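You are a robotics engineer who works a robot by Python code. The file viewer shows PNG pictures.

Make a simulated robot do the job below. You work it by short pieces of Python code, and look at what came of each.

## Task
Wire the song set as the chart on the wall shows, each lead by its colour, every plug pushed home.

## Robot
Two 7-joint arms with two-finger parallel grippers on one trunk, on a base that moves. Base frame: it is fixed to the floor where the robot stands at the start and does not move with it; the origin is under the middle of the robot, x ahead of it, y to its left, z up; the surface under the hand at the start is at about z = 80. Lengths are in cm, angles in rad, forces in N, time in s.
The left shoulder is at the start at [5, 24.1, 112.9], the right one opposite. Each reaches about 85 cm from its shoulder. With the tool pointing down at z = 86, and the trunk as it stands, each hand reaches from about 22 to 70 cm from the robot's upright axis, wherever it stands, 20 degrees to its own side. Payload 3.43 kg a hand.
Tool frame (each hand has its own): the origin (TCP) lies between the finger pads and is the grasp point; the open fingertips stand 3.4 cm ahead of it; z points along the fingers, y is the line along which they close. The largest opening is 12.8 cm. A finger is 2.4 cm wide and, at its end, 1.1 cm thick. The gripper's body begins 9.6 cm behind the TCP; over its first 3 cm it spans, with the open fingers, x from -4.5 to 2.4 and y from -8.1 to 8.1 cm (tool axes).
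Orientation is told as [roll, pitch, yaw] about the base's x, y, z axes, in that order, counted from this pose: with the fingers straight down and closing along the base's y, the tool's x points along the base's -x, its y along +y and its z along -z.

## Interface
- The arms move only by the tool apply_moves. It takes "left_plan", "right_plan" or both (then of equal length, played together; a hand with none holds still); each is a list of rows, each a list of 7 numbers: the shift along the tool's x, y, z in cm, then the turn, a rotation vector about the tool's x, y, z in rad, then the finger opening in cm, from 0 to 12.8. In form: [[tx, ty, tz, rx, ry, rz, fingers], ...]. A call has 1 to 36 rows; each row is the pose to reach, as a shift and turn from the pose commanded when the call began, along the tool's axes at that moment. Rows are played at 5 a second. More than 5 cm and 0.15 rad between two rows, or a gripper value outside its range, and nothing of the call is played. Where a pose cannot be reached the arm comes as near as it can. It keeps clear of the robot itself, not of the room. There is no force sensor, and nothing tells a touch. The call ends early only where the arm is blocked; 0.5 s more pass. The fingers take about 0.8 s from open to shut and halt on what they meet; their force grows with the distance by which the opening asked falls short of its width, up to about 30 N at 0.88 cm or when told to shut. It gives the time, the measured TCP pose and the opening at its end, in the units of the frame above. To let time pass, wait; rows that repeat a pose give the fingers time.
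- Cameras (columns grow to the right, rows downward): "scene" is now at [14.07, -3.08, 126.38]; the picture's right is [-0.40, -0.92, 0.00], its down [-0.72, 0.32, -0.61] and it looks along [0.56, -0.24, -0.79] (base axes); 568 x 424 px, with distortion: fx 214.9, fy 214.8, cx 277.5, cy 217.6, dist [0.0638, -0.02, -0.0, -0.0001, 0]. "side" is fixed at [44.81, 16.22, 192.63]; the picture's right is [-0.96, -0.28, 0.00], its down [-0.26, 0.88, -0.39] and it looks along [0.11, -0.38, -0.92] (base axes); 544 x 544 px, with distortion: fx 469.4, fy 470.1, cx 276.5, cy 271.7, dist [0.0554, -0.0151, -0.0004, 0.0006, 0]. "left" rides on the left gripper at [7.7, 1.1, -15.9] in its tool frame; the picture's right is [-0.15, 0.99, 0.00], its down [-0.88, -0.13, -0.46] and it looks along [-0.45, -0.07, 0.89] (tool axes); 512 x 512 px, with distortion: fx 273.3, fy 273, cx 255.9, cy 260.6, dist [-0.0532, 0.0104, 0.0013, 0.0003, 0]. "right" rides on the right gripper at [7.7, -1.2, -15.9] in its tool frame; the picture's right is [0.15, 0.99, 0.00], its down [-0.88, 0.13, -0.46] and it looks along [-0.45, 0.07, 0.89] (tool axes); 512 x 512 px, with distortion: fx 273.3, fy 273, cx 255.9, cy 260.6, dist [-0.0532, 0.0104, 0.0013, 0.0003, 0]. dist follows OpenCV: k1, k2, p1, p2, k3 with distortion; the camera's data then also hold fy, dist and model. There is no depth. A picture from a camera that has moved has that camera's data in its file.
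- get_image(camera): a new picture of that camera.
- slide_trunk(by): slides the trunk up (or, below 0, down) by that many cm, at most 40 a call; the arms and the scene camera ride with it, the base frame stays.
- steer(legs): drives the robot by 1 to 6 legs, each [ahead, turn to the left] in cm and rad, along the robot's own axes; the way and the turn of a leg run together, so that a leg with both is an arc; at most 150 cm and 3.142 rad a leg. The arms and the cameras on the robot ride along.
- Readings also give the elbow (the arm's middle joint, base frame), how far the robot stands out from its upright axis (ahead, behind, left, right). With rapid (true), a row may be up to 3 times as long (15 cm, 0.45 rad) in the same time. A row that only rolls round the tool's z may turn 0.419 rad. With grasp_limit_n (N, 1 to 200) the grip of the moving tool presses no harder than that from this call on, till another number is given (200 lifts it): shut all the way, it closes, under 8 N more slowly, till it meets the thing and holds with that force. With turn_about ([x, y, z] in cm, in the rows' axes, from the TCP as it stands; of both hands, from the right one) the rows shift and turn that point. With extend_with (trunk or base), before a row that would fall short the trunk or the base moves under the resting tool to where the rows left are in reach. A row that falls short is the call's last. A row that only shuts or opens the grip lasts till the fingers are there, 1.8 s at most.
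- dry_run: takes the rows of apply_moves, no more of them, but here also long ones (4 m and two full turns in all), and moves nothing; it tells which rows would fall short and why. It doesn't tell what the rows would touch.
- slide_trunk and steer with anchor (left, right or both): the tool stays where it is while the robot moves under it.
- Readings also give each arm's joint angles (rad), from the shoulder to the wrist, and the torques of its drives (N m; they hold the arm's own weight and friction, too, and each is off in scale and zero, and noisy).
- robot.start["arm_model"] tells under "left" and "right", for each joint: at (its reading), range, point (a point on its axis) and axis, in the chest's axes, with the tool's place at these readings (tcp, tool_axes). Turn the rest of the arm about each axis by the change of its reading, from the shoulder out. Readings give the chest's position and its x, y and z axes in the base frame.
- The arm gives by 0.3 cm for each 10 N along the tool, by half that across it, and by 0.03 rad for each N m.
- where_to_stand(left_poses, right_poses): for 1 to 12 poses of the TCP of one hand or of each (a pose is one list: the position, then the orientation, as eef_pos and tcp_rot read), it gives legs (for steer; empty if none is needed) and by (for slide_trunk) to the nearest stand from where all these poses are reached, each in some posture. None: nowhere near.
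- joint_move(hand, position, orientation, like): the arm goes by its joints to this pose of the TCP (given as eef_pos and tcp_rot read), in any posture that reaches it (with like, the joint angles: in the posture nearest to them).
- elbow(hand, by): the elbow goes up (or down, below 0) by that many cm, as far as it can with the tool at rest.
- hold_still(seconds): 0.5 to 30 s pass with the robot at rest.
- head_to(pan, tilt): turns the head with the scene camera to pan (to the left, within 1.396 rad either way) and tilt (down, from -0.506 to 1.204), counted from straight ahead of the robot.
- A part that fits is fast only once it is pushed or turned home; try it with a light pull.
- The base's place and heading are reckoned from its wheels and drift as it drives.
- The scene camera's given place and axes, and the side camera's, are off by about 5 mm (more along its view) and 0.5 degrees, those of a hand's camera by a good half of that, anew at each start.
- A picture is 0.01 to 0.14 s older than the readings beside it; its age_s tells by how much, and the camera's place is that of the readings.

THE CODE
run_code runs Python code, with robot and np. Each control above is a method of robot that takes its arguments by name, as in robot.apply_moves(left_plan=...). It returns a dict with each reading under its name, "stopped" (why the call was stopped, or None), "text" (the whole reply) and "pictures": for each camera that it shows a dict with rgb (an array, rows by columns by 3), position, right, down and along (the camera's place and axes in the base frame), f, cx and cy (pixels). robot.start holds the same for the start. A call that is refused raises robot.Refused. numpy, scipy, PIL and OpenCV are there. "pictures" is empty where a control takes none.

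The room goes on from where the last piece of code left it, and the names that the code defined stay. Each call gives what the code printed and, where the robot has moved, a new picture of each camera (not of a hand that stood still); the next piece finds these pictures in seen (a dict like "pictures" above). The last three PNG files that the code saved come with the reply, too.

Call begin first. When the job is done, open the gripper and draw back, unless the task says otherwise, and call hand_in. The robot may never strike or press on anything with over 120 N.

Request:
begin()

```text
The code runs in /workdir/runs/start0.
clock: 0.0
left_eef_pos: [36.91, 5.36, 111.42]
left_tcp_rot: [-0.001, 0.0, 0.002]
left_gripper_width: 12.81
left_joint angles: [1.888, 0.342, -1.22, 1.71, 1.96, -1.96, 1.503]
left_joint torques: [11.04, -0.58, 5.21, -0.12, 0.12, -0.03, -0.12]
left_elbow: [33.1, 32.75, 122.8]
right_eef_pos: [36.79, -35.17, 119.04]
right_tcp_rot: [0.0, -0.001, 0.001]
right_gripper_width: 12.82
right_joint angles: [-0.162, 2.313, 0.593, 1.621, -0.796, 1.812, -2.7]
right_joint torques: [7.3, 7.43, 4.66, -4.05, -0.02, 0.08, 0.01]
right_elbow: [10.29, -46.19, 133.76]
trunk travel left (down, up): [-30.0, 10.1]
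robot x, y, heading: [0.09, -0.14, -0.001]
stands out: [41.4, 28.0, 39.1, 53.5]
chest position: [-0.09, -0.03, 112.91]
chest axes: [[1.0, 0.0, 0.0], [0.0, 1.0, 0.0], [0.0, 0.0, 1.0]]
head pan, tilt: [-0.41, 0.911]
at 0 s; pictures: scene, right, left, side
```

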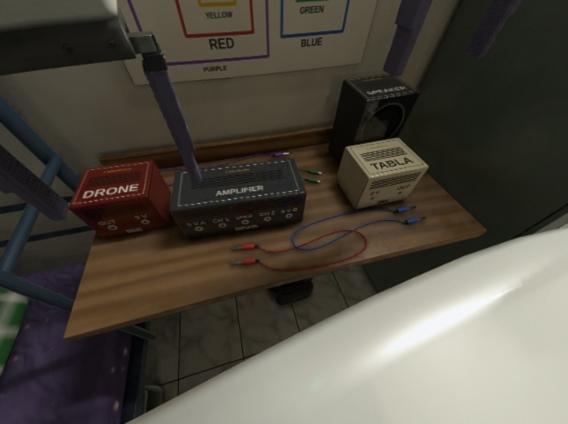

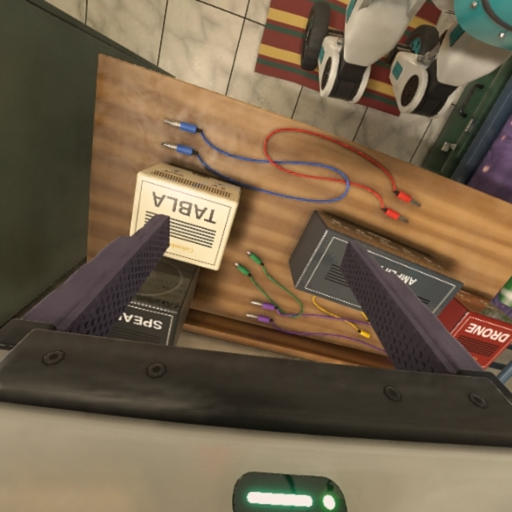

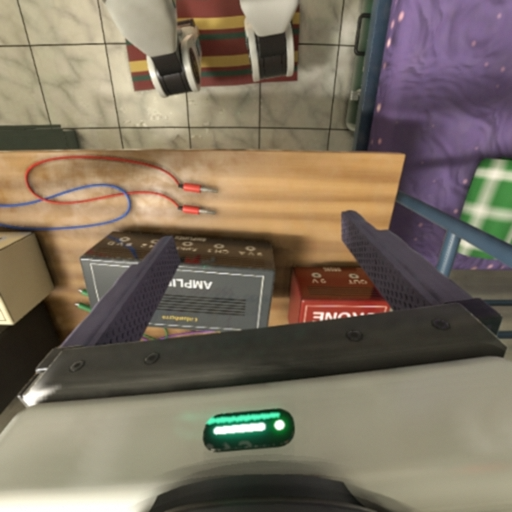

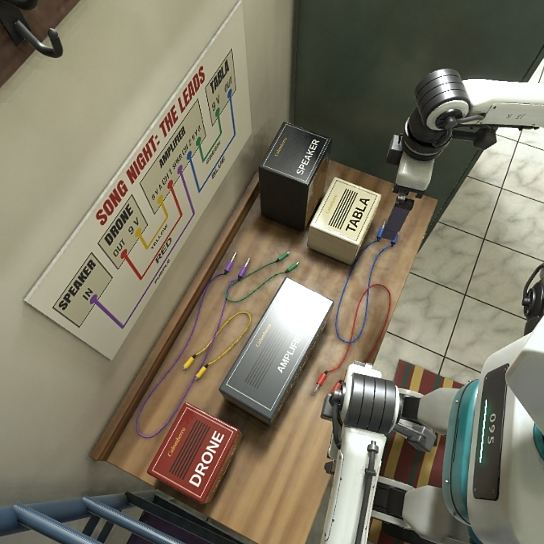

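```python
import cv2, json
from PIL import Image
print(robot.start.keys())
for k,v in robot.start.items():
    if k not in('pictures','text'): print(k, v)
P=robot.start['pictures']
for c in P:
    print(c,{k:(v if k!='rgb' else v.shape) for k,v in P[c].items()})
def save(img,name,s=1,box=None):
    im=Image.fromarray(img)
    if box: im=im.crop(box)
    im=im.resize((int(im.width*s),int(im.height*s)),Image.LANCZOS)
    im.save(name)
save(P['side']['rgb'],'a.png',2)
im=Image.fromarray(P['side']['rgb']).crop((0,0,280,380)).resize((1120,1520),Image.LANCZOS).rotate(-55,expand=True,resample=Image.BICUBIC)
im.save('b.png')
```

```text
dict_keys(['stopped', 'text', 'clock', 'left_eef_pos', 'left_tcp_rot', 'left_gripper_width', 'left_joint angles', 'left_joint torques', 'left_elbow', 'right_eef_pos', 'right_tcp_rot', 'right_gripper_width', 'right_joint angles', 'right_joint torques', 'right_elbow', 'trunk travel left (down, up)', 'robot x, y, heading', 'stands out', 'chest position', 'chest axes', 'head pan, tilt', 'pictures', 'arm_model'])
stopped None
clock 0.0
left_eef_pos [36.91, 5.36, 111.42]
left_tcp_rot [-0.001, 0.0, 0.002]
left_gripper_width 12.81
left_joint angles [1.888, 0.342, -1.22, 1.71, 1.96, -1.96, 1.503]
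left_joint torques [11.04, -0.58, 5.21, -0.12, 0.12, -0.03, -0.12]
left_elbow [33.1, 32.75, 122.8]
right_eef_pos [36.79, -35.17, 119.04]
right_tcp_rot [0.0, -0.001, 0.001]
right_gripper_width 12.82
right_joint angles [-0.162, 2.313, 0.593, 1.621, -0.796, 1.812, -2.7]
right_joint torques [7.3, 7.43, 4.66, -4.05, -0.02, 0.08, 0.01]
right_elbow [10.29, -46.19, 133.76]
trunk travel left (down, up) [-30.0, 10.1]
robot x, y, heading [0.09, -0.14, -0.001]
stands out [41.4, 28.0, 39.1, 53.5]
chest position [-0.09, -0.03, 112.91]
chest axes [[1.0, 0.0, 0.0], [0.0, 1.0, 0.0], [0.0, 0.0, 1.0]]
head pan, tilt [-0.41, 0.911]
arm_model {'left': {'at': [1.88845, 0.34191, -1.21946, 1.7106, 1.95966, -1.95931, 1.50273], 'range': [[-1.15192, 2.96706], [-0.40143, 2.56563], [-2.56563, 2.56563], [0.03491, 2.51327], [-2.86234, 2.86234], [-2.00713, 2.00713], [-3.00197, 3.00197]], 'point': [[5.0, 17.67, 0.0], [5.0, 24.11, 0.0], [13.32, 27.23, 2.74], [33.13, 32.74, 9.97], [35.58, 24.3, 14.32], [36.9, 5.47, 22.08], [36.9, 5.47, 16.58]], 'axis': [[0.0, -1.0, 0.0], [-0.3124, 0.0, 0.95], [-0.895, -0.3352, -0.2943], [0.4028, -0.3242, -0.8559], [-0.065, 0.9227, -0.38], [-0.9975, -0.0702, 0.0], [0.0, 0.0013, 1.0]], 'slides': [False, False, False, False, False, False, False], 'tcp': [36.9, 5.44, -1.52], 'tool_axes': [[-1.0, -0.0022, 0.0], [-0.0022, 1.0, -0.0013], [0.0, -0.0013, -1.0]]}, 'right': {'at': [-0.16214, 2.31239, 0.59306, 1.62124, -0.795, 1.81183, -2.70055], 'range': [[-1.15192, 2.96706], [-0.40143, 2.56563], [-2.56563, 2.56563], [0.03491, 2.51327], [-2.86234, 2.86234], [-2.00713, 2.00713], [-3.00197, 3.00197]], 'point': [[5.0, -17.68, 0.0], [5.0, -24.12, 0.0], [6.01, -30.97, 6.2], [10.15, -46.22, 21.21], [18.89, -43.68, 24.86], [36.8, -35.23, 29.74], [36.8, -35.22, 24.24]], 'axis': [[0.0, -1.0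, 0.0], [-0.9869, 0.0, 0.1614], [0.1091, -0.7374, 0.6666], [-0.4529, 0.5601, 0.6937], [0.8782, 0.4143, 0.2389], [-0.4267, 0.9044, 0.0006], [-0.0001, 0.0007, -1.0]], 'slides': [False, False, False, False, False, False, False], 'tcp': [36.8, -35.21, 6.14], 'tool_axes': [[-1.0, 0.0001, 0.0001], [0.0001, 1.0, 0.0007], [-0.0001, 0.0007, -1.0]]}}
scene {'position': array([ 14.07,  -3.08, 126.38]), 'right': array([-0.3992, -0.9169,  0.    ]), 'down': array([-0.7245,  0.3154, -0.6129]), 'along': array([ 0.5619, -0.2447, -0.7902]), 'f': 214.9, 'cx': 277.5, 'cy': 217.6, 'fy': 214.8, 'dist': array([ 0.0638, -0.02  , -0.    , -0.0001,  0.    ]), 'model': 'radial', 'age_s': 0.045, 'rgb': (424, 568, 3)}
right {'position': array([ 29.16, -36.46, 134.77]), 'right': array([-1.454e-01,  9.893e-01,  9.000e-04]), 'down': array([0.8809, 0.129 , 0.4554]), 'along': array([ 0.4505,  0.0671, -0.8902]), 'f': 273.3, 'cx': 255.9, 'cy': 260.6, 'fy': 273.0, 'dist': array([-0.0532,  0.0104,  0.0013,  0.0003,  0.    ]), 'model': 'radial', 'age_s': 0.022, 'rgb': (512, 512, 3)}
left {'position': array([ 29.21,   6.69, 127.24]), 'right': array([ 0.1442,  0.9895, -0.0028]), 'down': array([ 0.8811, -0.1271,  0.4556]), 'along': array([ 0.4505, -0.0682, -0.8902]), 'f': 273.3, 'cx': 255.9, 'cy': 260.6, 'fy': 273.0, 'dist': array([-0.0532,  0.0104,  0.0013,  0.0003,  0.    ]), 'model': 'radial', 'age_s': 0.034, 'rgb': (512, 512, 3)}
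side {'position': array([ 44.81,  16.22, 192.63]), 'right': array([-0.9607, -0.2777,  0.    ]), 'down': array([-0.2552,  0.8828, -0.3943]), 'along': array([ 0.1095, -0.3788, -0.919 ]), 'f': 469.4, 'cx': 276.5, 'cy': 271.7, 'fy': 470.1, 'dist': array([ 0.0554, -0.0151, -0.0004,  0.0006,  0.    ]), 'model': 'radial', 'age_s': 0.047, 'rgb': (544, 544, 3)}
at 0 s; pictures: a.png, b.png
```

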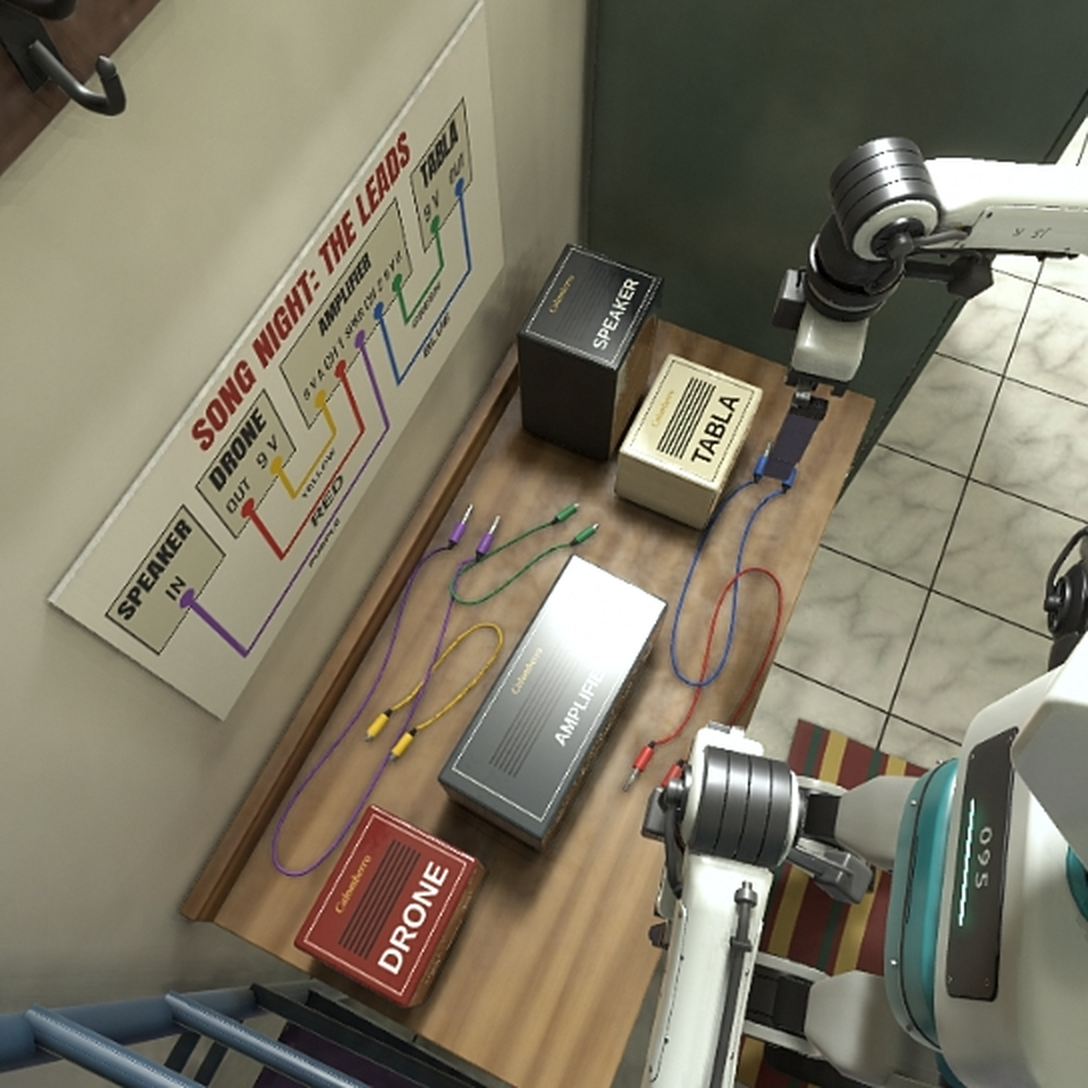

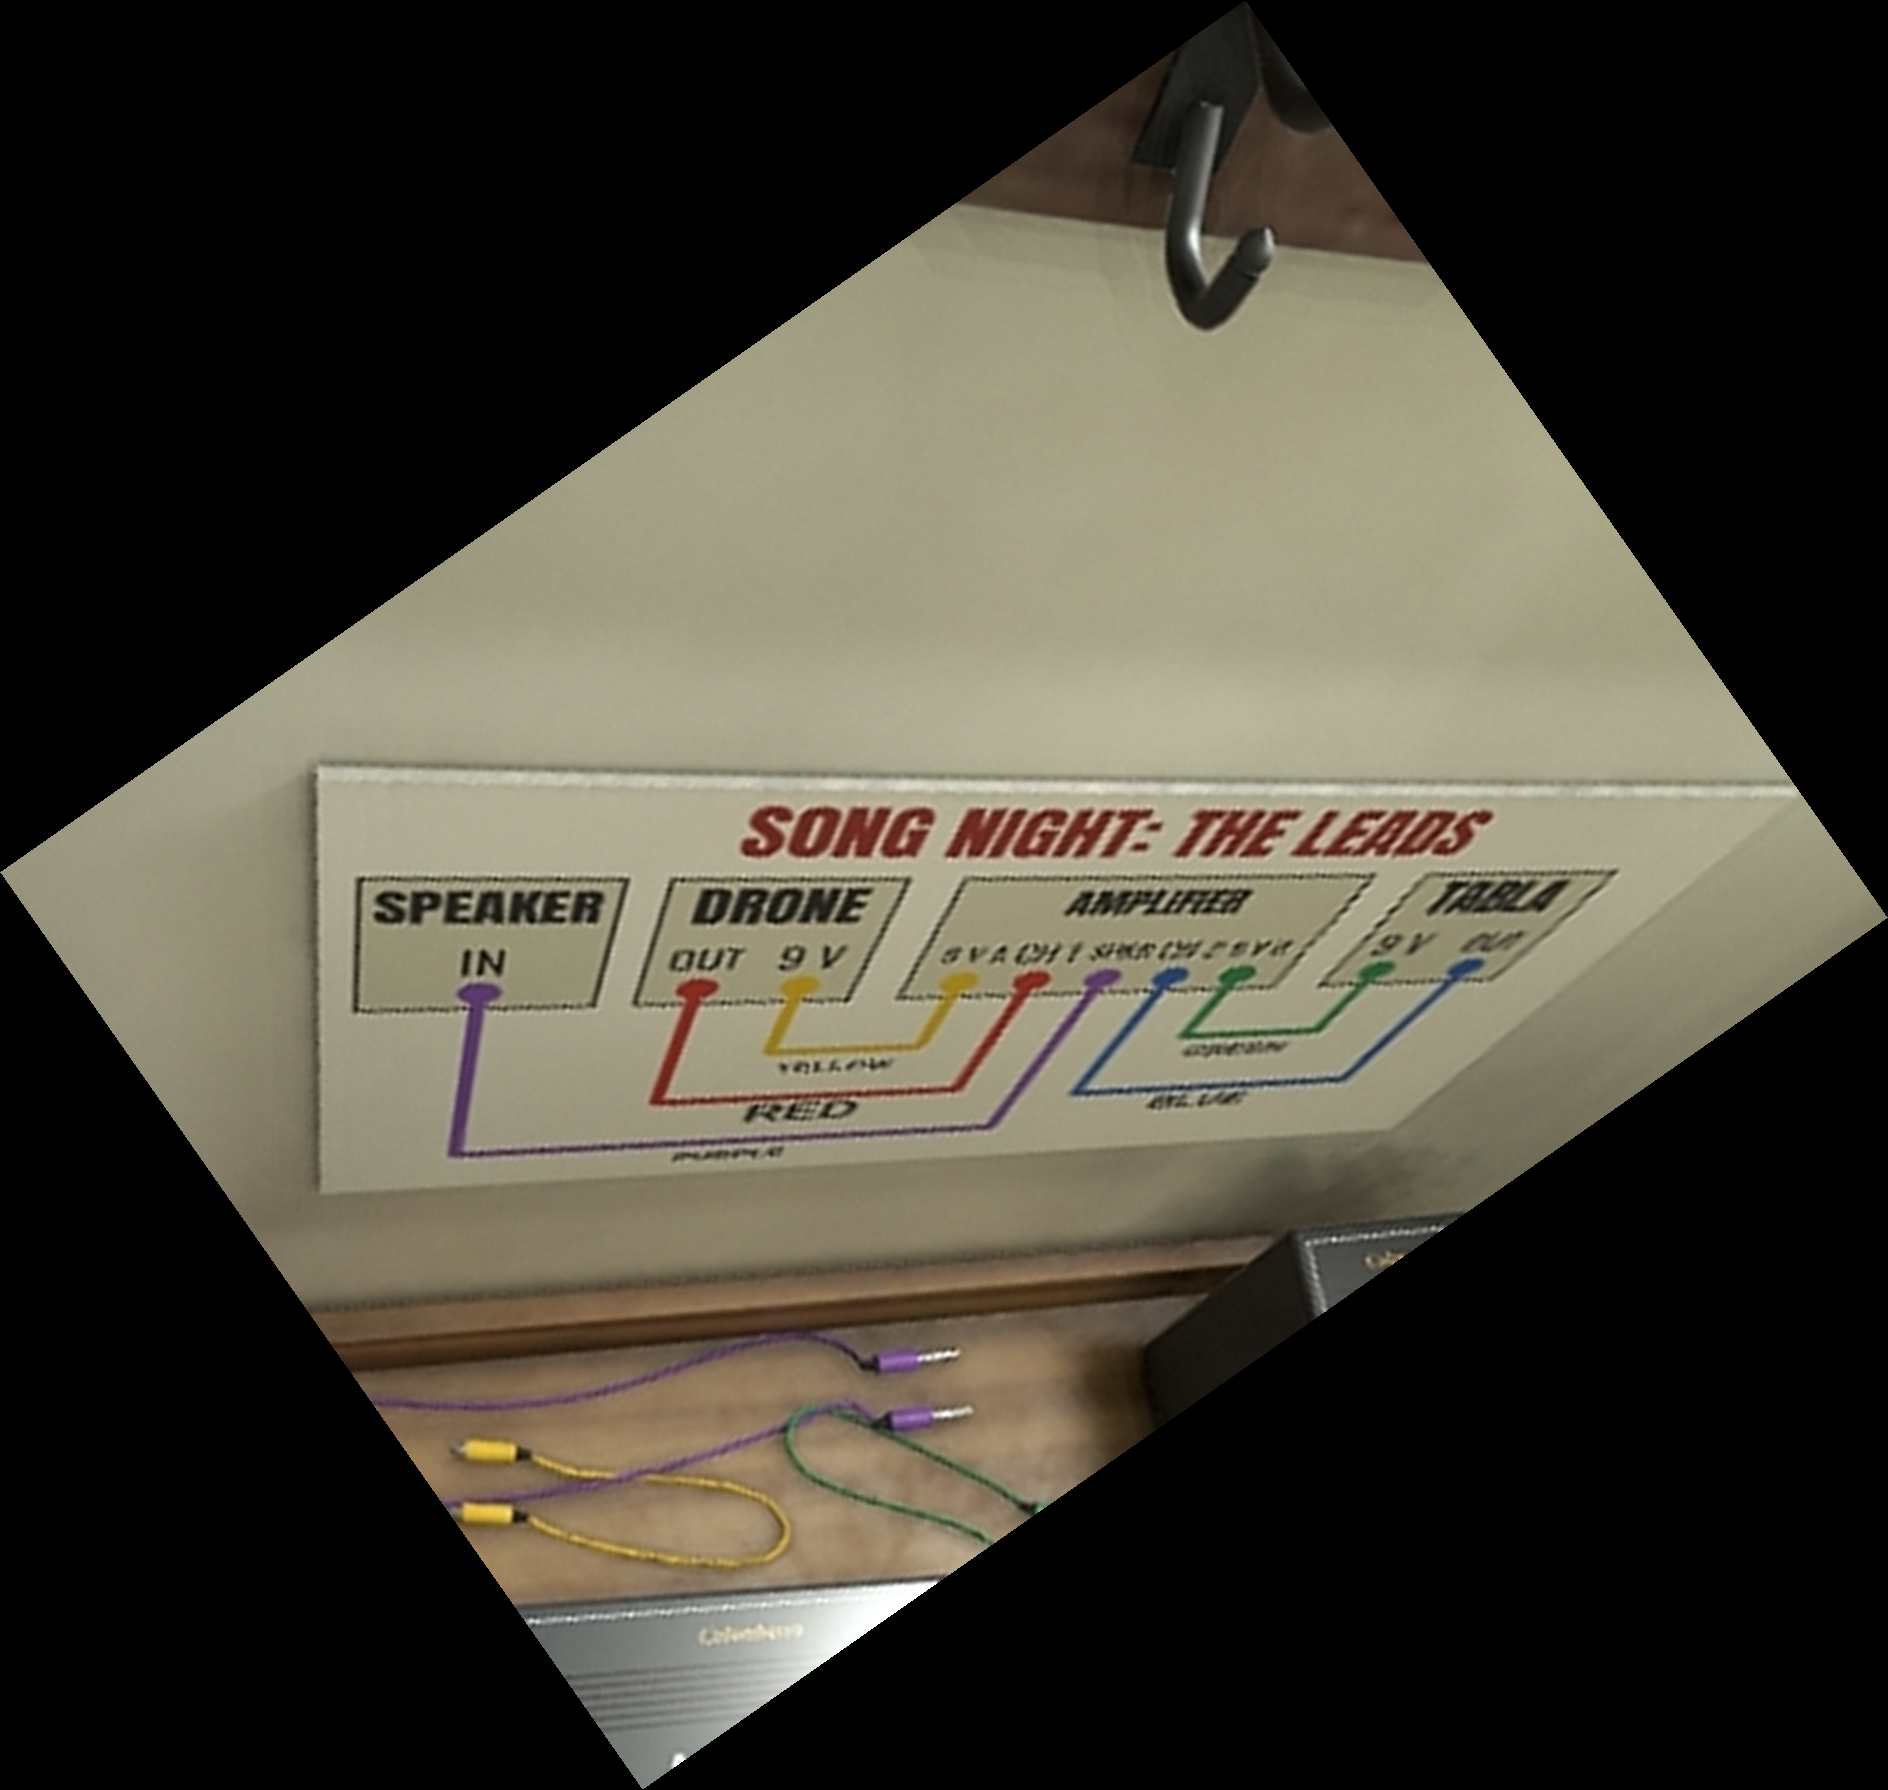

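```python
from scipy.spatial.transform import Rotation as Rot
def K_(p): return np.array([[p['f'],0,p['cx']],[0,p.get('fy',p['f']),p['cy']],[0,0,1.]])
def Rc(p):
    R=np.array([p['right'],p['down'],p['along']],float)
    u,s,vt=np.linalg.svd(R); return u@vt
def proj(p,X):
    X=np.atleast_2d(np.array(X,float))
    c=(X-p['position'])@Rc(p).T
    x=c[:,0]/c[:,2];y=c[:,1]/c[:,2]
    k1,k2,p1,p2,k3=p['dist'];r2=x*x+y*y
    d=1+k1*r2+k2*r2**2+k3*r2**3
    xd=x*d+2*p1*x*y+p2*(r2+2*x*x);yd=y*d+p1*(r2+2*y*y)+2*p2*x*y
    uv=np.stack([p['f']*xd+p['cx'],p['fy']*yd+p['cy']],1)
    uv[(c[:,2]<=0)|(r2>3.2)]=-1000
    return uv
def ray(p,uv):
    n=cv2.undistortPointsIter(np.array([[uv]],float),K_(p),np.array(p['dist'],float),None,None,(cv2.TERM_CRITERIA_COUNT|cv2.TERM_CRITERIA_EPS,50,1e-10))[0,0]
    d=Rc(p).T@np.array([n[0],n[1],1]);return d/np.linalg.norm(d)
def atz(p,uv,z):
    d=ray(p,uv);return p['position']+d*(z-p['position'][2])/d[2]
def tri(obs):
    A=np.zeros((3,3));b=np.zeros(3)
    for p,uv in obs:
        d=ray(p,uv);M=np.eye(3)-np.outer(d,d);A+=M;b+=M@p['position']
    X=np.linalg.solve(A,b)
    return X,[np.round(proj(p,X)[0]-uv,1) for p,uv in obs]
def plane_img(p,o,u,v,W,H,s):
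    # o: top-left 3D; u: right dir; v: down dir; W,H cm; s px/cm
    a,b=np.meshgrid(np.arange(int(W*s))/s,np.arange(int(H*s))/s)
    X=np.array(o,float)+a.reshape(-1,1)*np.array(u,float)+b.reshape(-1,1)*np.array(v,float)
    uv=proj(p,X).astype(np.float32).reshape(a.shape+(2,))
    return cv2.remap(p['rgb'],uv[...,0],uv[...,1],cv2.INTER_CUBIC)
def topmap(p,z=80,x0=15,x1=90,y0=-70,y1=40,s=12,step=5):
    im=plane_img(p,[x1,y1,z],[0,-1,0],[-1,0,0],y1-y0,x1-x0,s).copy()
    ov=im.copy()
    for x in np.arange(np.ceil(x0/step)*step,x1+.01,step):
        r=int(round((x1-x)*s));cv2.line(ov,(0,r),(im.shape[1],r),(255,255,255),1);cv2.putText(im,'%g'%x,(2,r-2),0,.45,(0,255,255),1);cv2.putText(ov,'%g'%x,(2,r-2),0,.45,(0,255,255),1)
    for y in np.arange(np.ceil(y0/step)*step,y1+.01,step):
        c=int(round((y1-y)*s));cv2.line(ov,(c,0),(c,im.shape[0]),(255,255,255),1);cv2.putText(im,'%g'%y,(c+2,12),0,.45,(0,255,255),1);cv2.putText(ov,'%g'%y,(c+2,12),0,.45,(0,255,255),1)
    return cv2.addWeighted(im,.75,ov,.25,0)
save(topmap(P['side']),'a.png')
save(topmap(P['right']),'b.png')
save(P['scene']['rgb'],'c.png',3,(50,60,500,350))
```

```text
at 0 s; pictures: a.png, b.png, c.png
```

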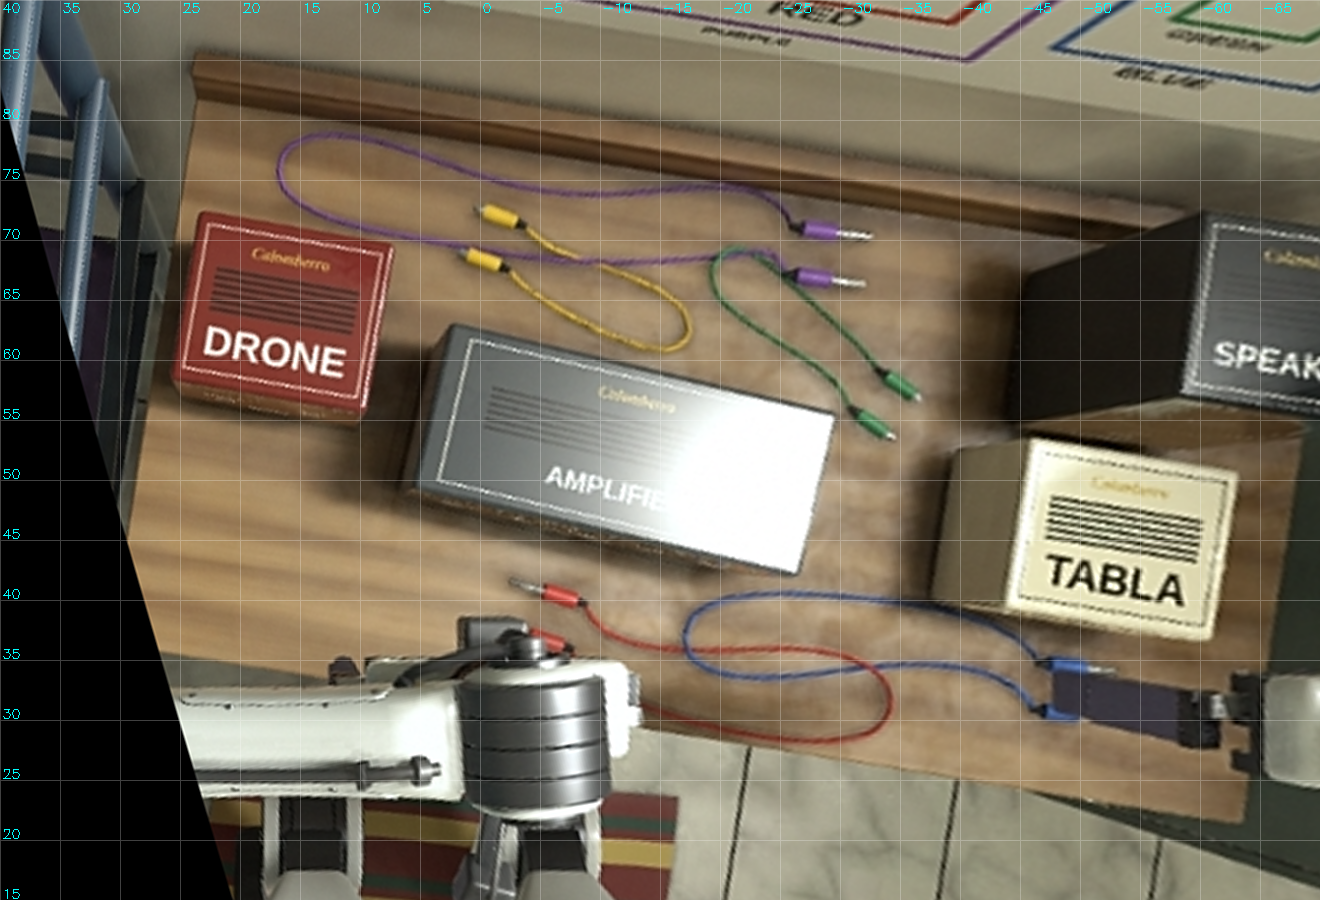

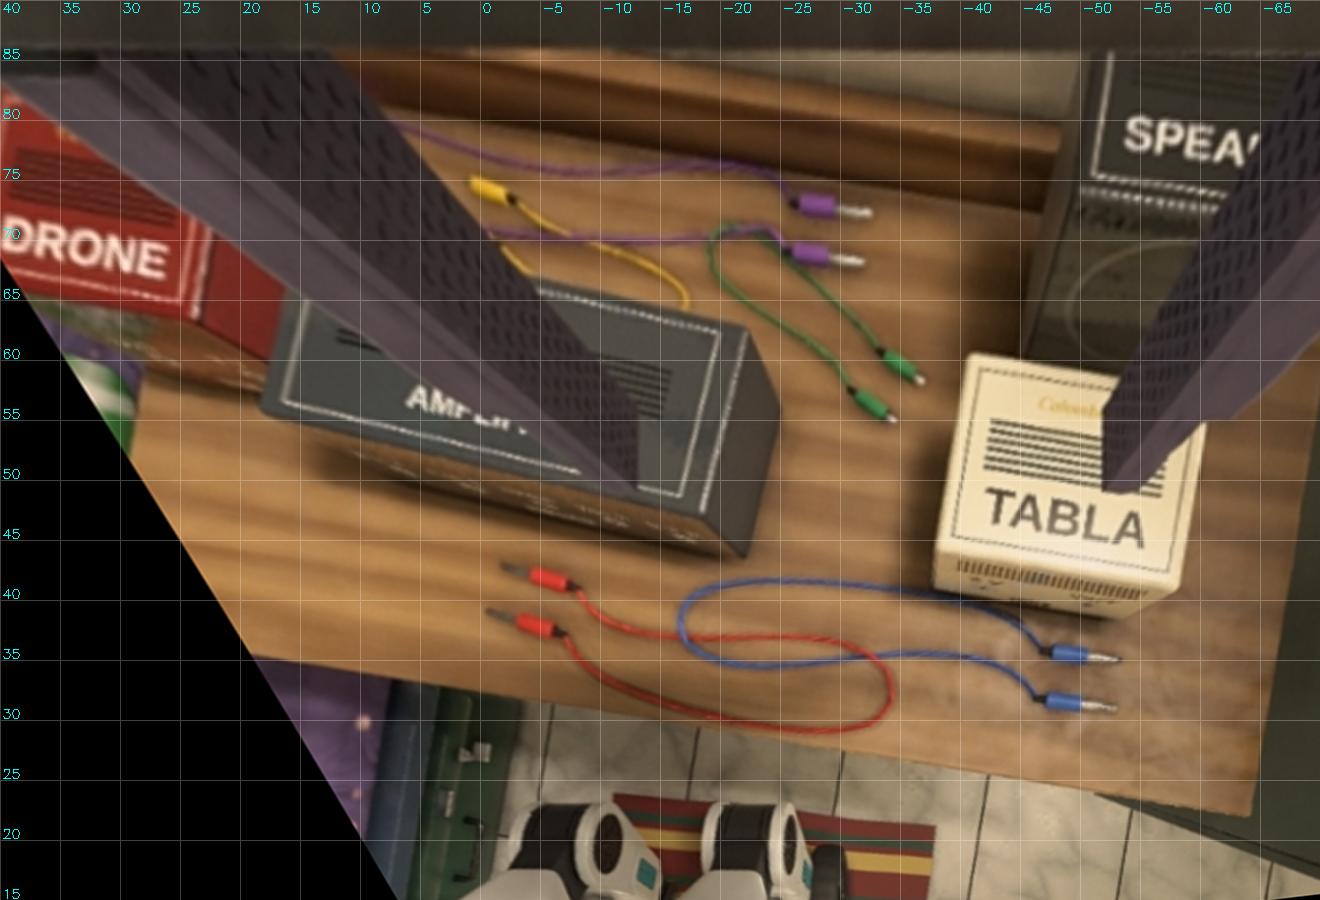

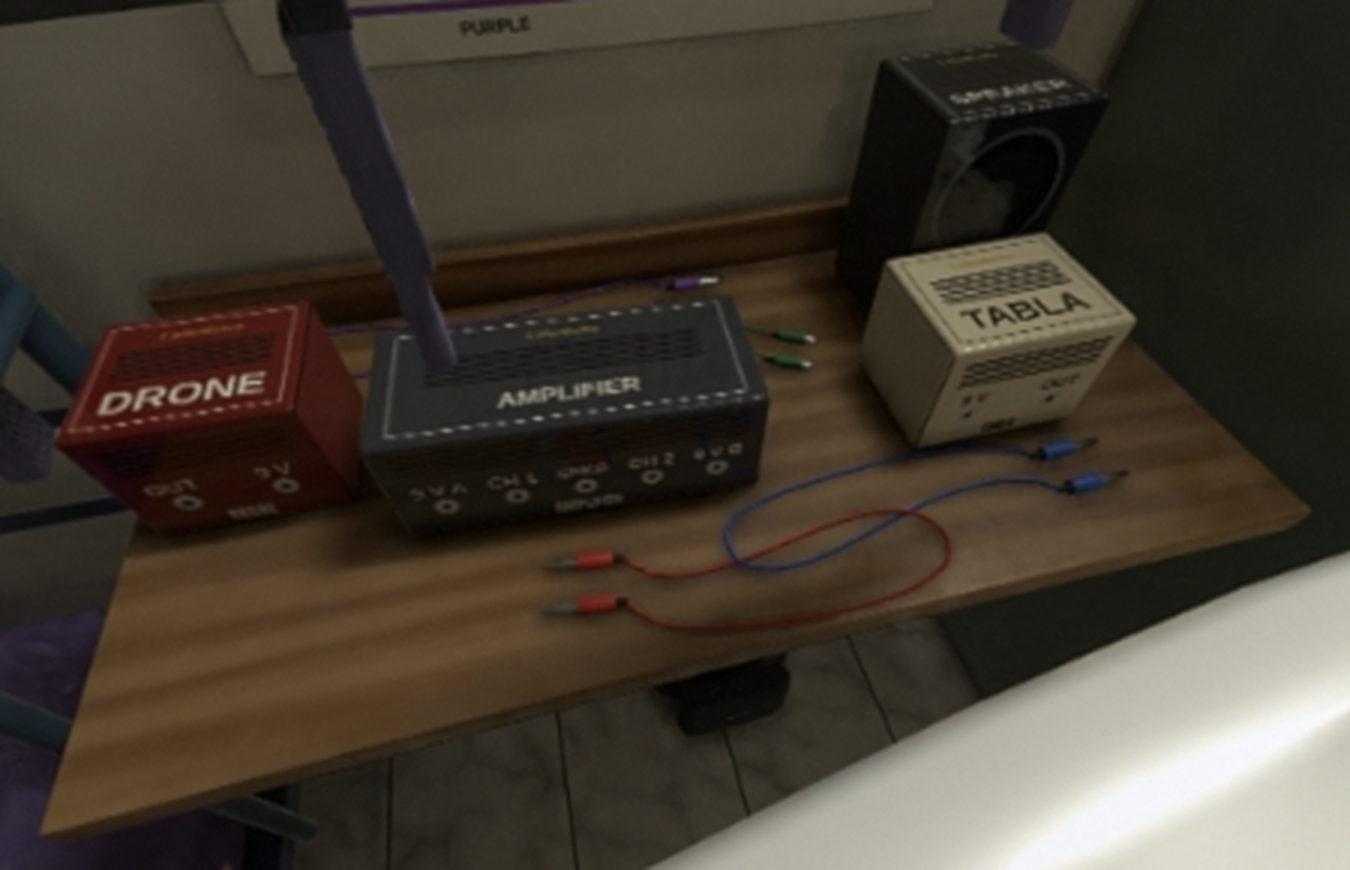

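```python
R0=np.diag([-1.,1,-1])
def rpy2R(r): return Rot.from_euler('xyz',r).as_matrix()@R0
def R2rpy(R): return Rot.from_matrix(R@R0.T).as_euler('xyz')
S={k:v for k,v in robot.start.items()}
def upd(r):
    for k,v in r.items():
        if k not in('pictures',): S[k]=v
    if r.get('stopped'): print('STOPPED:',r['stopped'])
    return r
def pose(h): return np.array(S[h+'_eef_pos'],float),rpy2R(S[h+'_tcp_rot'])
save(P['right']['rgb'],'a.png',5,(100,140,260,360))
save(P['side']['rgb'],'b.png',6,(240,110,400,280))
for n,o in dict(spk_fl_top=[(P['side'],(309,185)),(P['scene'],(365,101))],
  tabla_fl_top=[(P['side'],(356,245)),(P['scene'],(369,178)),(P['right'],(240,189))],
  amp_fr_top=[(P['side'],(333,301)),(P['scene'],(305,194)),(P['left'],(81,259))],
  amp_fl_top=[(P['side'],(271,419)),(P['scene'],(170,209)),(P['left'],(275,265))],
  table_fr=[(P['side'],(437,200)),(P['scene'],(486,230)),(P['right'],(99,54))]).items():
    print(n,tri(o))
import inspect
print([m for m in dir(robot) if not m.startswith('_')])
```

```text
spk_fl_top (array([ 54.49526844, -43.21409601, 102.52117488]), [array([-0.6,  0.7]), array([ 1. , -0.4])])
tabla_fl_top (array([ 39.85868477, -37.34606708,  92.17301712]), [array([ 2.9, -0.3]), array([0.6, 2.4]), array([0.1, 7.3])])
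amp_fr_top (array([ 42.75224594, -22.04932787,  91.54118321]), [array([-1.2, -0.3]), array([-1. , -0.5]), array([-2.1, -2.8])])
amp_fl_top (array([48.76069693,  6.26358464, 91.95352906]), [array([ 0.5, -1.3]), array([-2.6,  3.3]), array([-2.1,  3.8])])
table_fr (array([ 22.07012637, -63.19524425,  80.70313059]), [array([-1.3, -1.6]), array([1.5, 0.7]), array([ 2.8, -0.5])])
['Refused', 'start']
at 0 s; pictures: a.png, b.png
```

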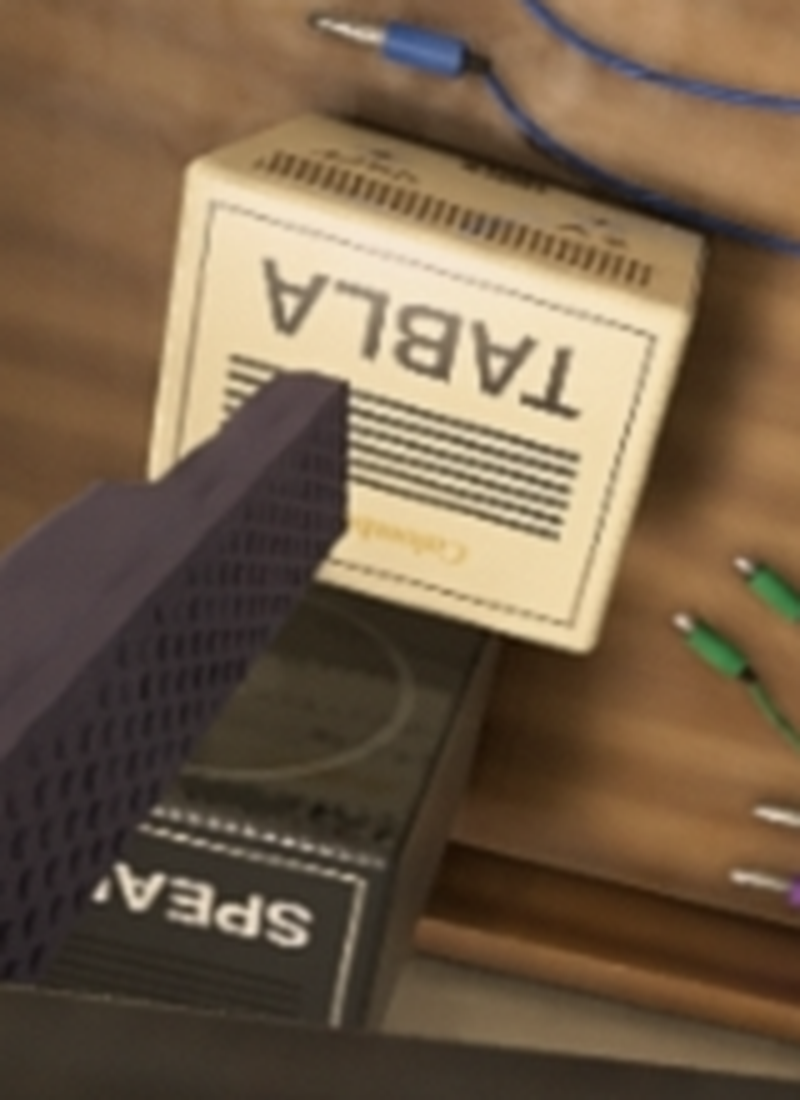

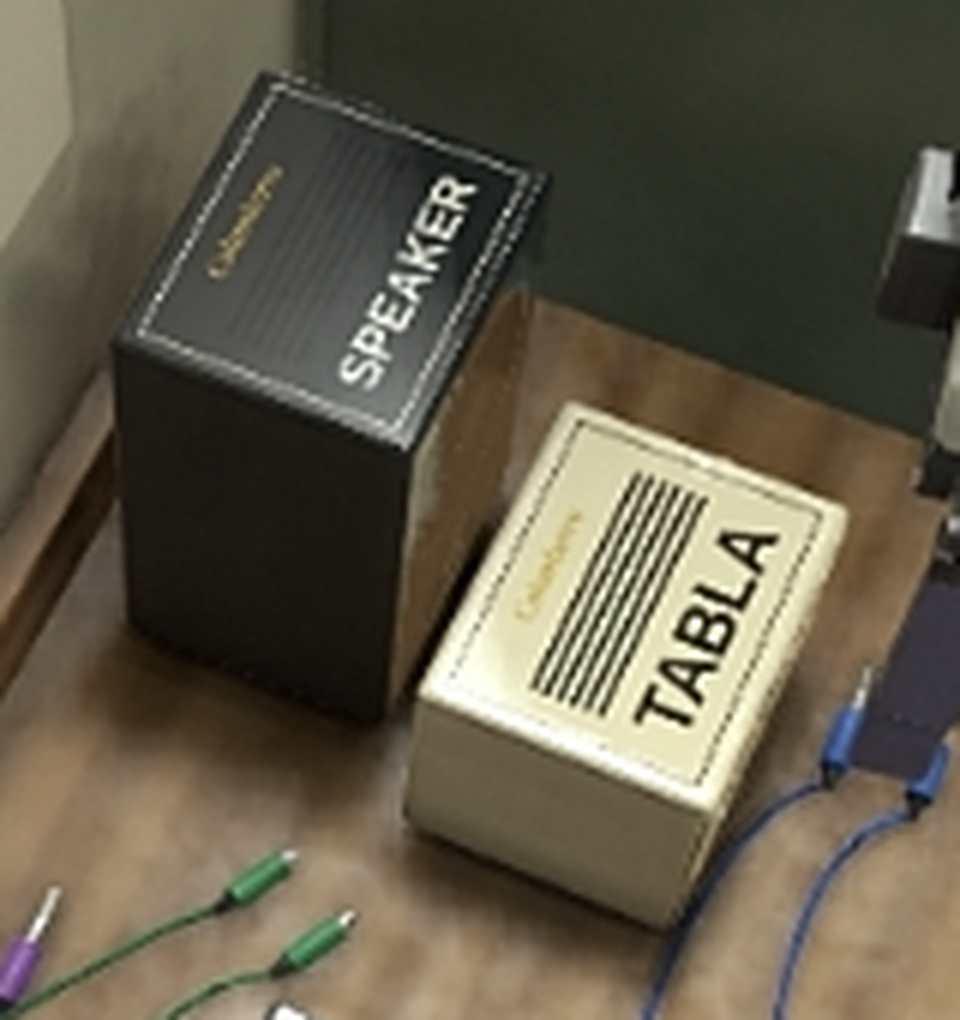

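```python
G={'left':12.8,'right':12.8}
def Rz(a): return Rot.from_euler('z',a).as_matrix()
def ori(yaw=0,pitch=0,roll=0):
    # degrees; pitch<0: fingers lean forward (toward heading)
    return rpy2R(np.radians([roll,pitch,yaw]))
def rows_to(h,wps,step=3.5,astep=0.12,base=None):
    p0,Ra=pose(h) if base is None else base
    rows=[];pp,Rp=p0,Ra;gp=G[h]
    for wp in wps:
        p,R,g=(list(wp)+[None,None])[:3]
        p=pp if p is None else np.array(p,float);R=Rp if R is None else R;g=gp if g is None else g
        rv=Rot.from_matrix(Rp.T@R).as_rotvec()
        n=max(1,int(np.ceil(max(np.linalg.norm(p-pp)/step,np.linalg.norm(rv)/astep))))
        for i in range(1,n+1):
            t=i/n;pi=pp+(p-pp)*t;Ri=Rp@Rot.from_rotvec(rv*t).as_matrix()
            rows.append([*map(float,Ra.T@(pi-p0)),*map(float,Rot.from_matrix(Ra.T@Ri).as_rotvec()),float(g)])
        pp,Rp,gp=p,R,g
    return rows
def rep(h):
    p,R=pose(h);print(h,'pos',p,'rpy',np.round(np.degrees(S[h+'_tcp_rot']),2),'w',S[h+'_gripper_width'],'q',np.round(S[h+'_joint angles'],2),'elb',S[h+'_elbow'],'t',S['clock'])
def play(h,rows,**kw):
    r=None
    while rows:
        part=rows[:36];rest=rows[36:]
        r=upd(robot.apply_moves(**{h+'_plan':part},**kw));G[h]=part[-1][6]
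        if r.get('stopped'): break
        if rest:
            t=np.array(part[-1][:3]);Rl=Rot.from_rotvec(part[-1][3:6]).as_matrix()
            rest=[[*map(float,Rl.T@(np.array(x[:3])-t)),*map(float,Rot.from_matrix(Rl.T@Rot.from_rotvec(x[3:6]).as_matrix()).as_rotvec()),x[6]] for x in rest]
        rows=rest
    return r
def go(h,*wps,step=3.5,astep=0.12,quiet=False,**kw):
    r=play(h,rows_to(h,wps,step,astep),**kw)
    if not quiet: rep(h)
    return r
def dry(h,*wps):
    rows=rows_to(h,wps,15,0.5)
    r=robot.dry_run(**{h+'_plan':rows[:36]});return r['text']
def pic(c):
    r=robot.get_image(camera=c);return r['pictures'][c]
print(dry('right',([47,-45,118],ori(-9,15))))
print(dry('right',([50,-45,116],ori(-9,20))))
```

```text
right hand would fall short: row 1 (row 1: joint 6, 7 at its end (1 is at the shoulder); short by 3.2 cm and 0.07 rad; another posture of the arm reaches the last pose; with extend_with the robot looks for a place from which the rows are in reach)
right hand would fall short: row 2 (row 2: joint 6, 7 at its end (1 is at the shoulder); short by 5.6 cm and 0.122 rad; the last pose is in reach with the trunk moved by 10.0 cm; with extend_with the robot looks for a place from which the rows are in reach)
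at 0 s; pictures: scene, side
```

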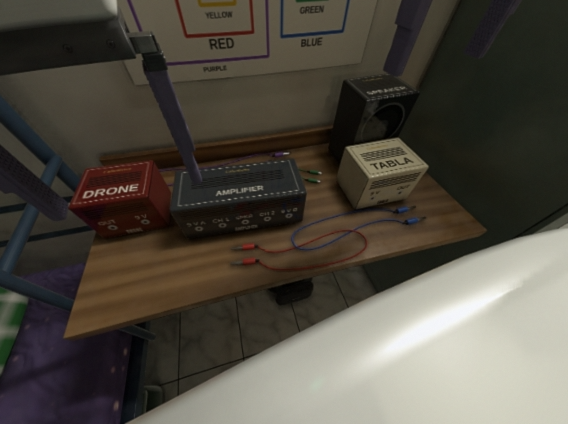

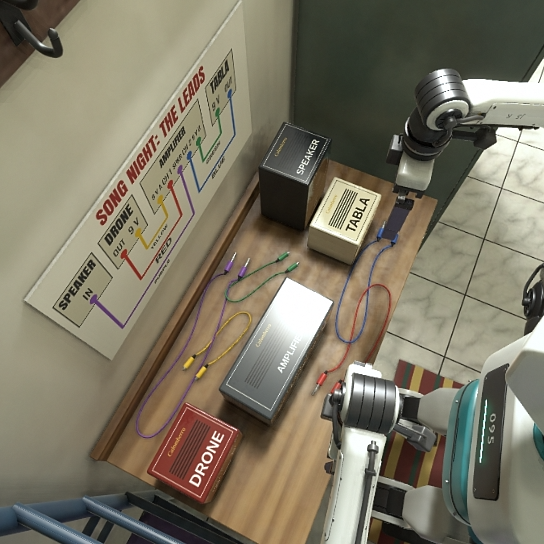

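```python
from scipy.optimize import least_squares
AM=robot.start['arm_model']
def fk(h,q,chest=None,full=False):
    m=AM[h];R=np.eye(3);t=np.zeros(3);pts=[]
    for i in range(7):
        a=np.array(m['axis'][i]);a=a/np.linalg.norm(a);p=np.array(m['point'][i])
        pts.append(R@p+t)
        Ri=Rot.from_rotvec(a*(q[i]-m['at'][i])).as_matrix();ti=p-Ri@p
        t=R@ti+t;R=R@Ri
    cp=np.array(S['chest position']) if chest is None else np.array(chest)
    CA=np.array(S['chest axes']).T
    pos=CA@(R@np.array(m['tcp'])+t)+cp;Rt=CA@R@np.array(m['tool_axes']).T
    if full: return pos,Rt,np.array(pts)@CA.T+cp
    return pos,Rt
def ik(h,p,R,q0,chest=None,wm=0.15):
    lo,hi=np.array(AM[h]['range']).T
    mid=(lo+hi)/2;hw=(hi-lo)/2
    def f(q):
        pp,RR=fk(h,q,chest)
        return np.r_[pp-p,30*Rot.from_matrix(RR@R.T).as_rotvec(),wm*((q-mid)/hw)**3]
    r=least_squares(f,np.clip(q0,lo+1e-3,hi-1e-3),bounds=(lo,hi),max_nfev=60)
    e=np.linalg.norm(r.fun[:6]);return r.x,e,np.min(np.minimum(r.x-lo,hi-r.x))
def iks(h,p,R,chest=None,n=14,seed=0):
    rng=np.random.default_rng(seed);lo,hi=np.array(AM[h]['range']).T;out=[]
    for k in range(n):
        q0=np.array(S[h+'_joint angles']) if k==0 else rng.uniform(lo,hi)
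        q,e,m=ik(h,np.array(p,float),R,q0,chest)
        if e<0.1 and not any(np.abs(q-o[0]).max()<0.25 for o in out): out.append((q,m,fk(h,q,chest,True)[2][3]))
    return sorted(out,key=lambda o:-o[1])
def showik(*a,**k):
    for q,m,e in iks(*a,**k): print('  ',np.round(q,2),'margin %.2f'%m,'elbow',np.round(e))
import time;t=time.time()
for h,p,R in [('right',[55,-46,112],ori(-9)),('right',[40,-10,87],ori(-12)),('right',[35,-45,87],ori(-12)),('right',[70,-28,83.5],ori(-97)),('left',[45,0,87],ori(-12)),('left',[70,0,83.5],ori(65))]:
    print(h,p);showik(h,p,R)
print(time.time()-t)
```

```text
right [55, -46, 112]
   [2.07 0.07 1.8  0.64 1.06 1.82 2.58] margin 0.19 elbow [ 32. -28. 127.]
   [ 2.04  0.07  1.69  0.64 -1.97 -1.85 -0.58] margin 0.15 elbow [ 33. -28. 126.]
   [-0.94  2.51  0.89  0.64  2.08 -1.82  0.05] margin 0.06 elbow [ 27. -41. 127.]
right [40, -10, 87]
   [ 1.7   0.54 -1.79  1.93 -1.52  1.39 -1.56] margin 0.58 elbow [ 32. -39. 116.]
   [ 1.72  0.54 -1.82  1.94  1.63 -1.37  1.58] margin 0.58 elbow [ 32. -38. 117.]
right [35, -45, 87]
   [-0.15  1.82 -0.1   1.99  1.71 -1.24  0.61] margin 0.53 elbow [  8. -54. 120.]
   [-0.22  1.55  0.16  1.99 -1.62  1.53 -2.52] margin 0.48 elbow [  7. -55. 112.]
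   [-0.15  1.83 -0.11  1.99 -1.43  1.23 -2.54] margin 0.47 elbow [  8. -54. 120.]
   [ 2.24 -0.06  2.32  1.99  1.02  0.78  1.93] margin 0.25 elbow [ 30. -24. 131.]
   [ 2.06 -0.2   2.13  1.99 -1.89 -1.   -1.34] margin 0.20 elbow [ 33. -20. 126.]
right [70, -28, 83.5]
left [45, 0, 87]
   [ 1.67  0.19 -1.77  1.53 -1.46  1.4  -2.04] margin 0.60 elbow [ 36.  28. 116.]
   [ 1.63  0.2  -1.71  1.53  1.63 -1.44  1.11] margin 0.57 elbow [ 36.  28. 114.]
   [ 1.91  0.1  -2.08  1.53  1.97 -1.14  1.04] margin 0.48 elbow [ 34.  26. 122.]
left [70, 0, 83.5]
14.077730417251587
at 0 s; pictures: none, as the robot has not moved
```

```python
print(dry('right',([52,-42,113],ori(-9,0))))
print(robot.where_to_stand(right_poses=[[70,-28,83.5,0,0,-1.7]])['text'])
print(robot.where_to_stand(left_poses=[[72,-1,83.5,0,0,1.1]])['text'])
```

```text
every row is in reach
legs: [[7.5, 0.0], [0.0, 0.524]]
by: 0.0
legs: [[0.0, -0.464], [16.77, 0.0], [0.0, 0.202]]
by: 0.0
at 0 s; pictures: scene, side
```

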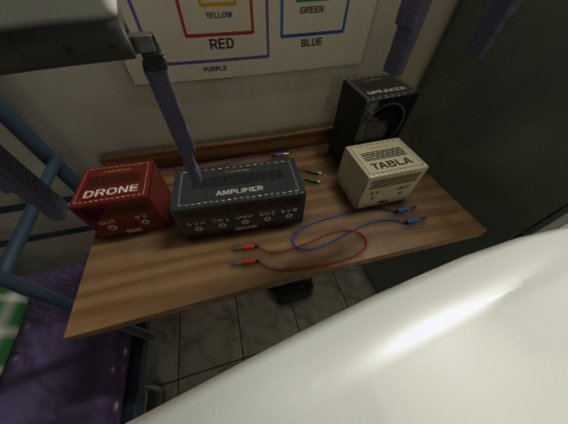

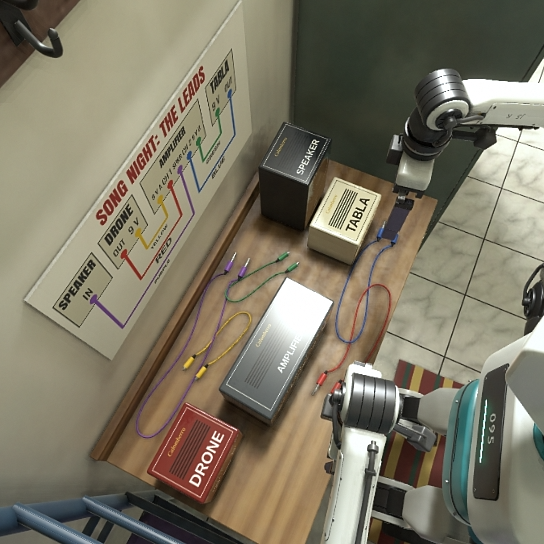

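```python
r=go('right',([52,-42,113],ori(-9,0)))
V=[]
p=pic('right');V.append(p)
save(p['rgb'][::-1,::-1].copy(),'a.png',2)
```

```text
right pos [ 51.72 -42.03 113.07] rpy [ 0.23 -0.11 -9.11] w 12.82 q [-0.71  2.46  0.7   1.   -0.92  1.73 -2.91] elb [22.27, -42.72, 130.72] t 1.7
at 2 s; pictures: scene, right, side, a.png
```

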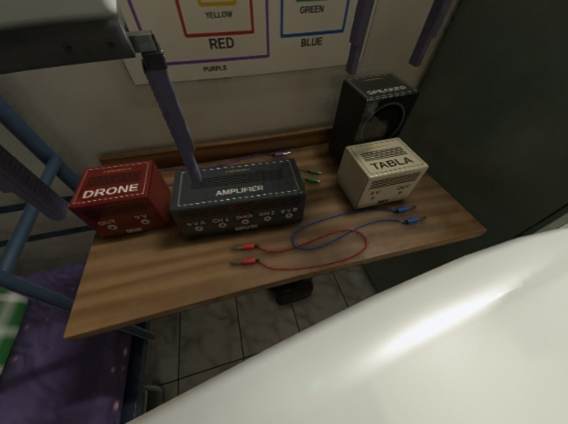

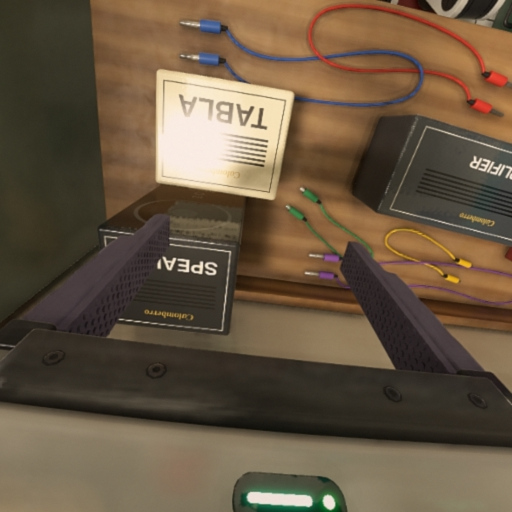

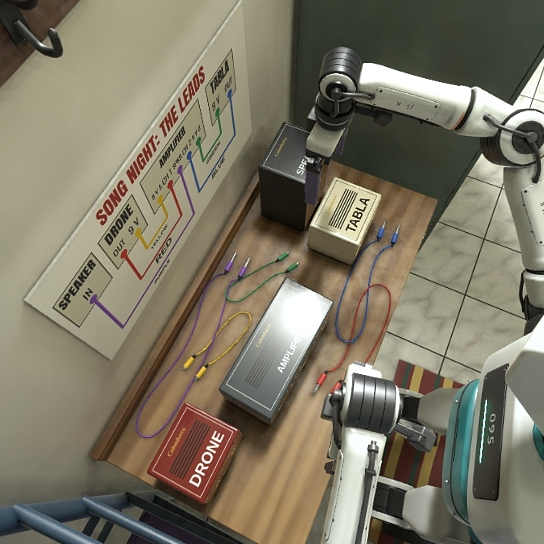

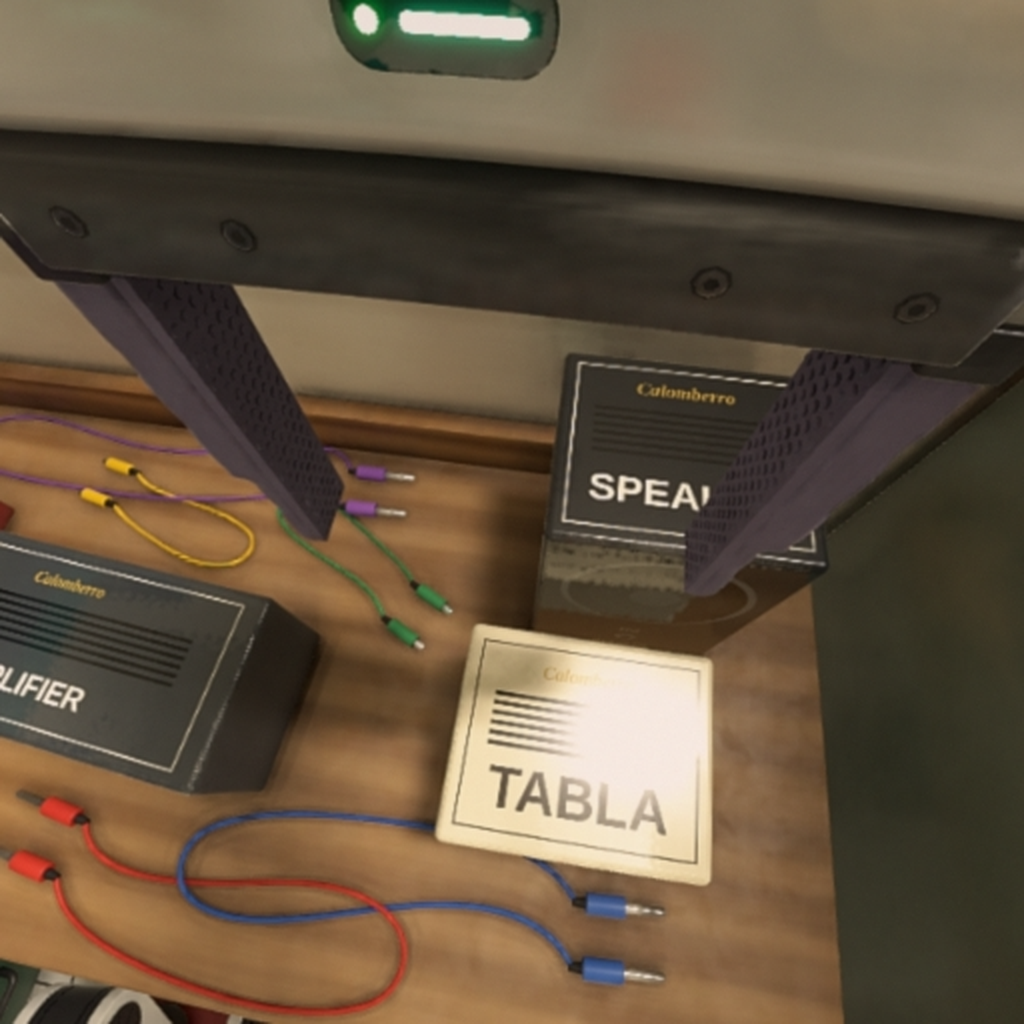

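```python
img=p['rgb'][::-1,::-1].copy()
c=img[250:345,250:430].astype(float)
c=np.clip((c-c.min())*2.2,0,255).astype(np.uint8)
save(c,'a.png',7)
def F(u,v,s=2): return (511-(u/s-0.25),511-(v/s-0.25))
for n,uv,z in [('tab bl',(476,625),91.7),('tab br',(712,660),91.7),('tab fl',(436,838),91.7),('tab fr',(710,884),91.7),('spk fl',(544,537),102.5),('spk fr',(827,566),102.5),('spk bl',(567,354),102.5)]:
    print(n,np.round(atz(p,F(*uv),z),1))
```

```text
tab bl [ 53.6 -39.7  91.7]
tab br [ 51.  -55.6  91.7]
tab fl [ 40.8 -37.5  91.7]
tab fr [ 38.2 -53.4  91.7]
spk fl [ 55.5 -43.9 102.5]
spk fr [ 53.6 -58.6 102.5]
spk bl [ 68.  -45.8 102.5]
at 2 s; pictures: a.png
```

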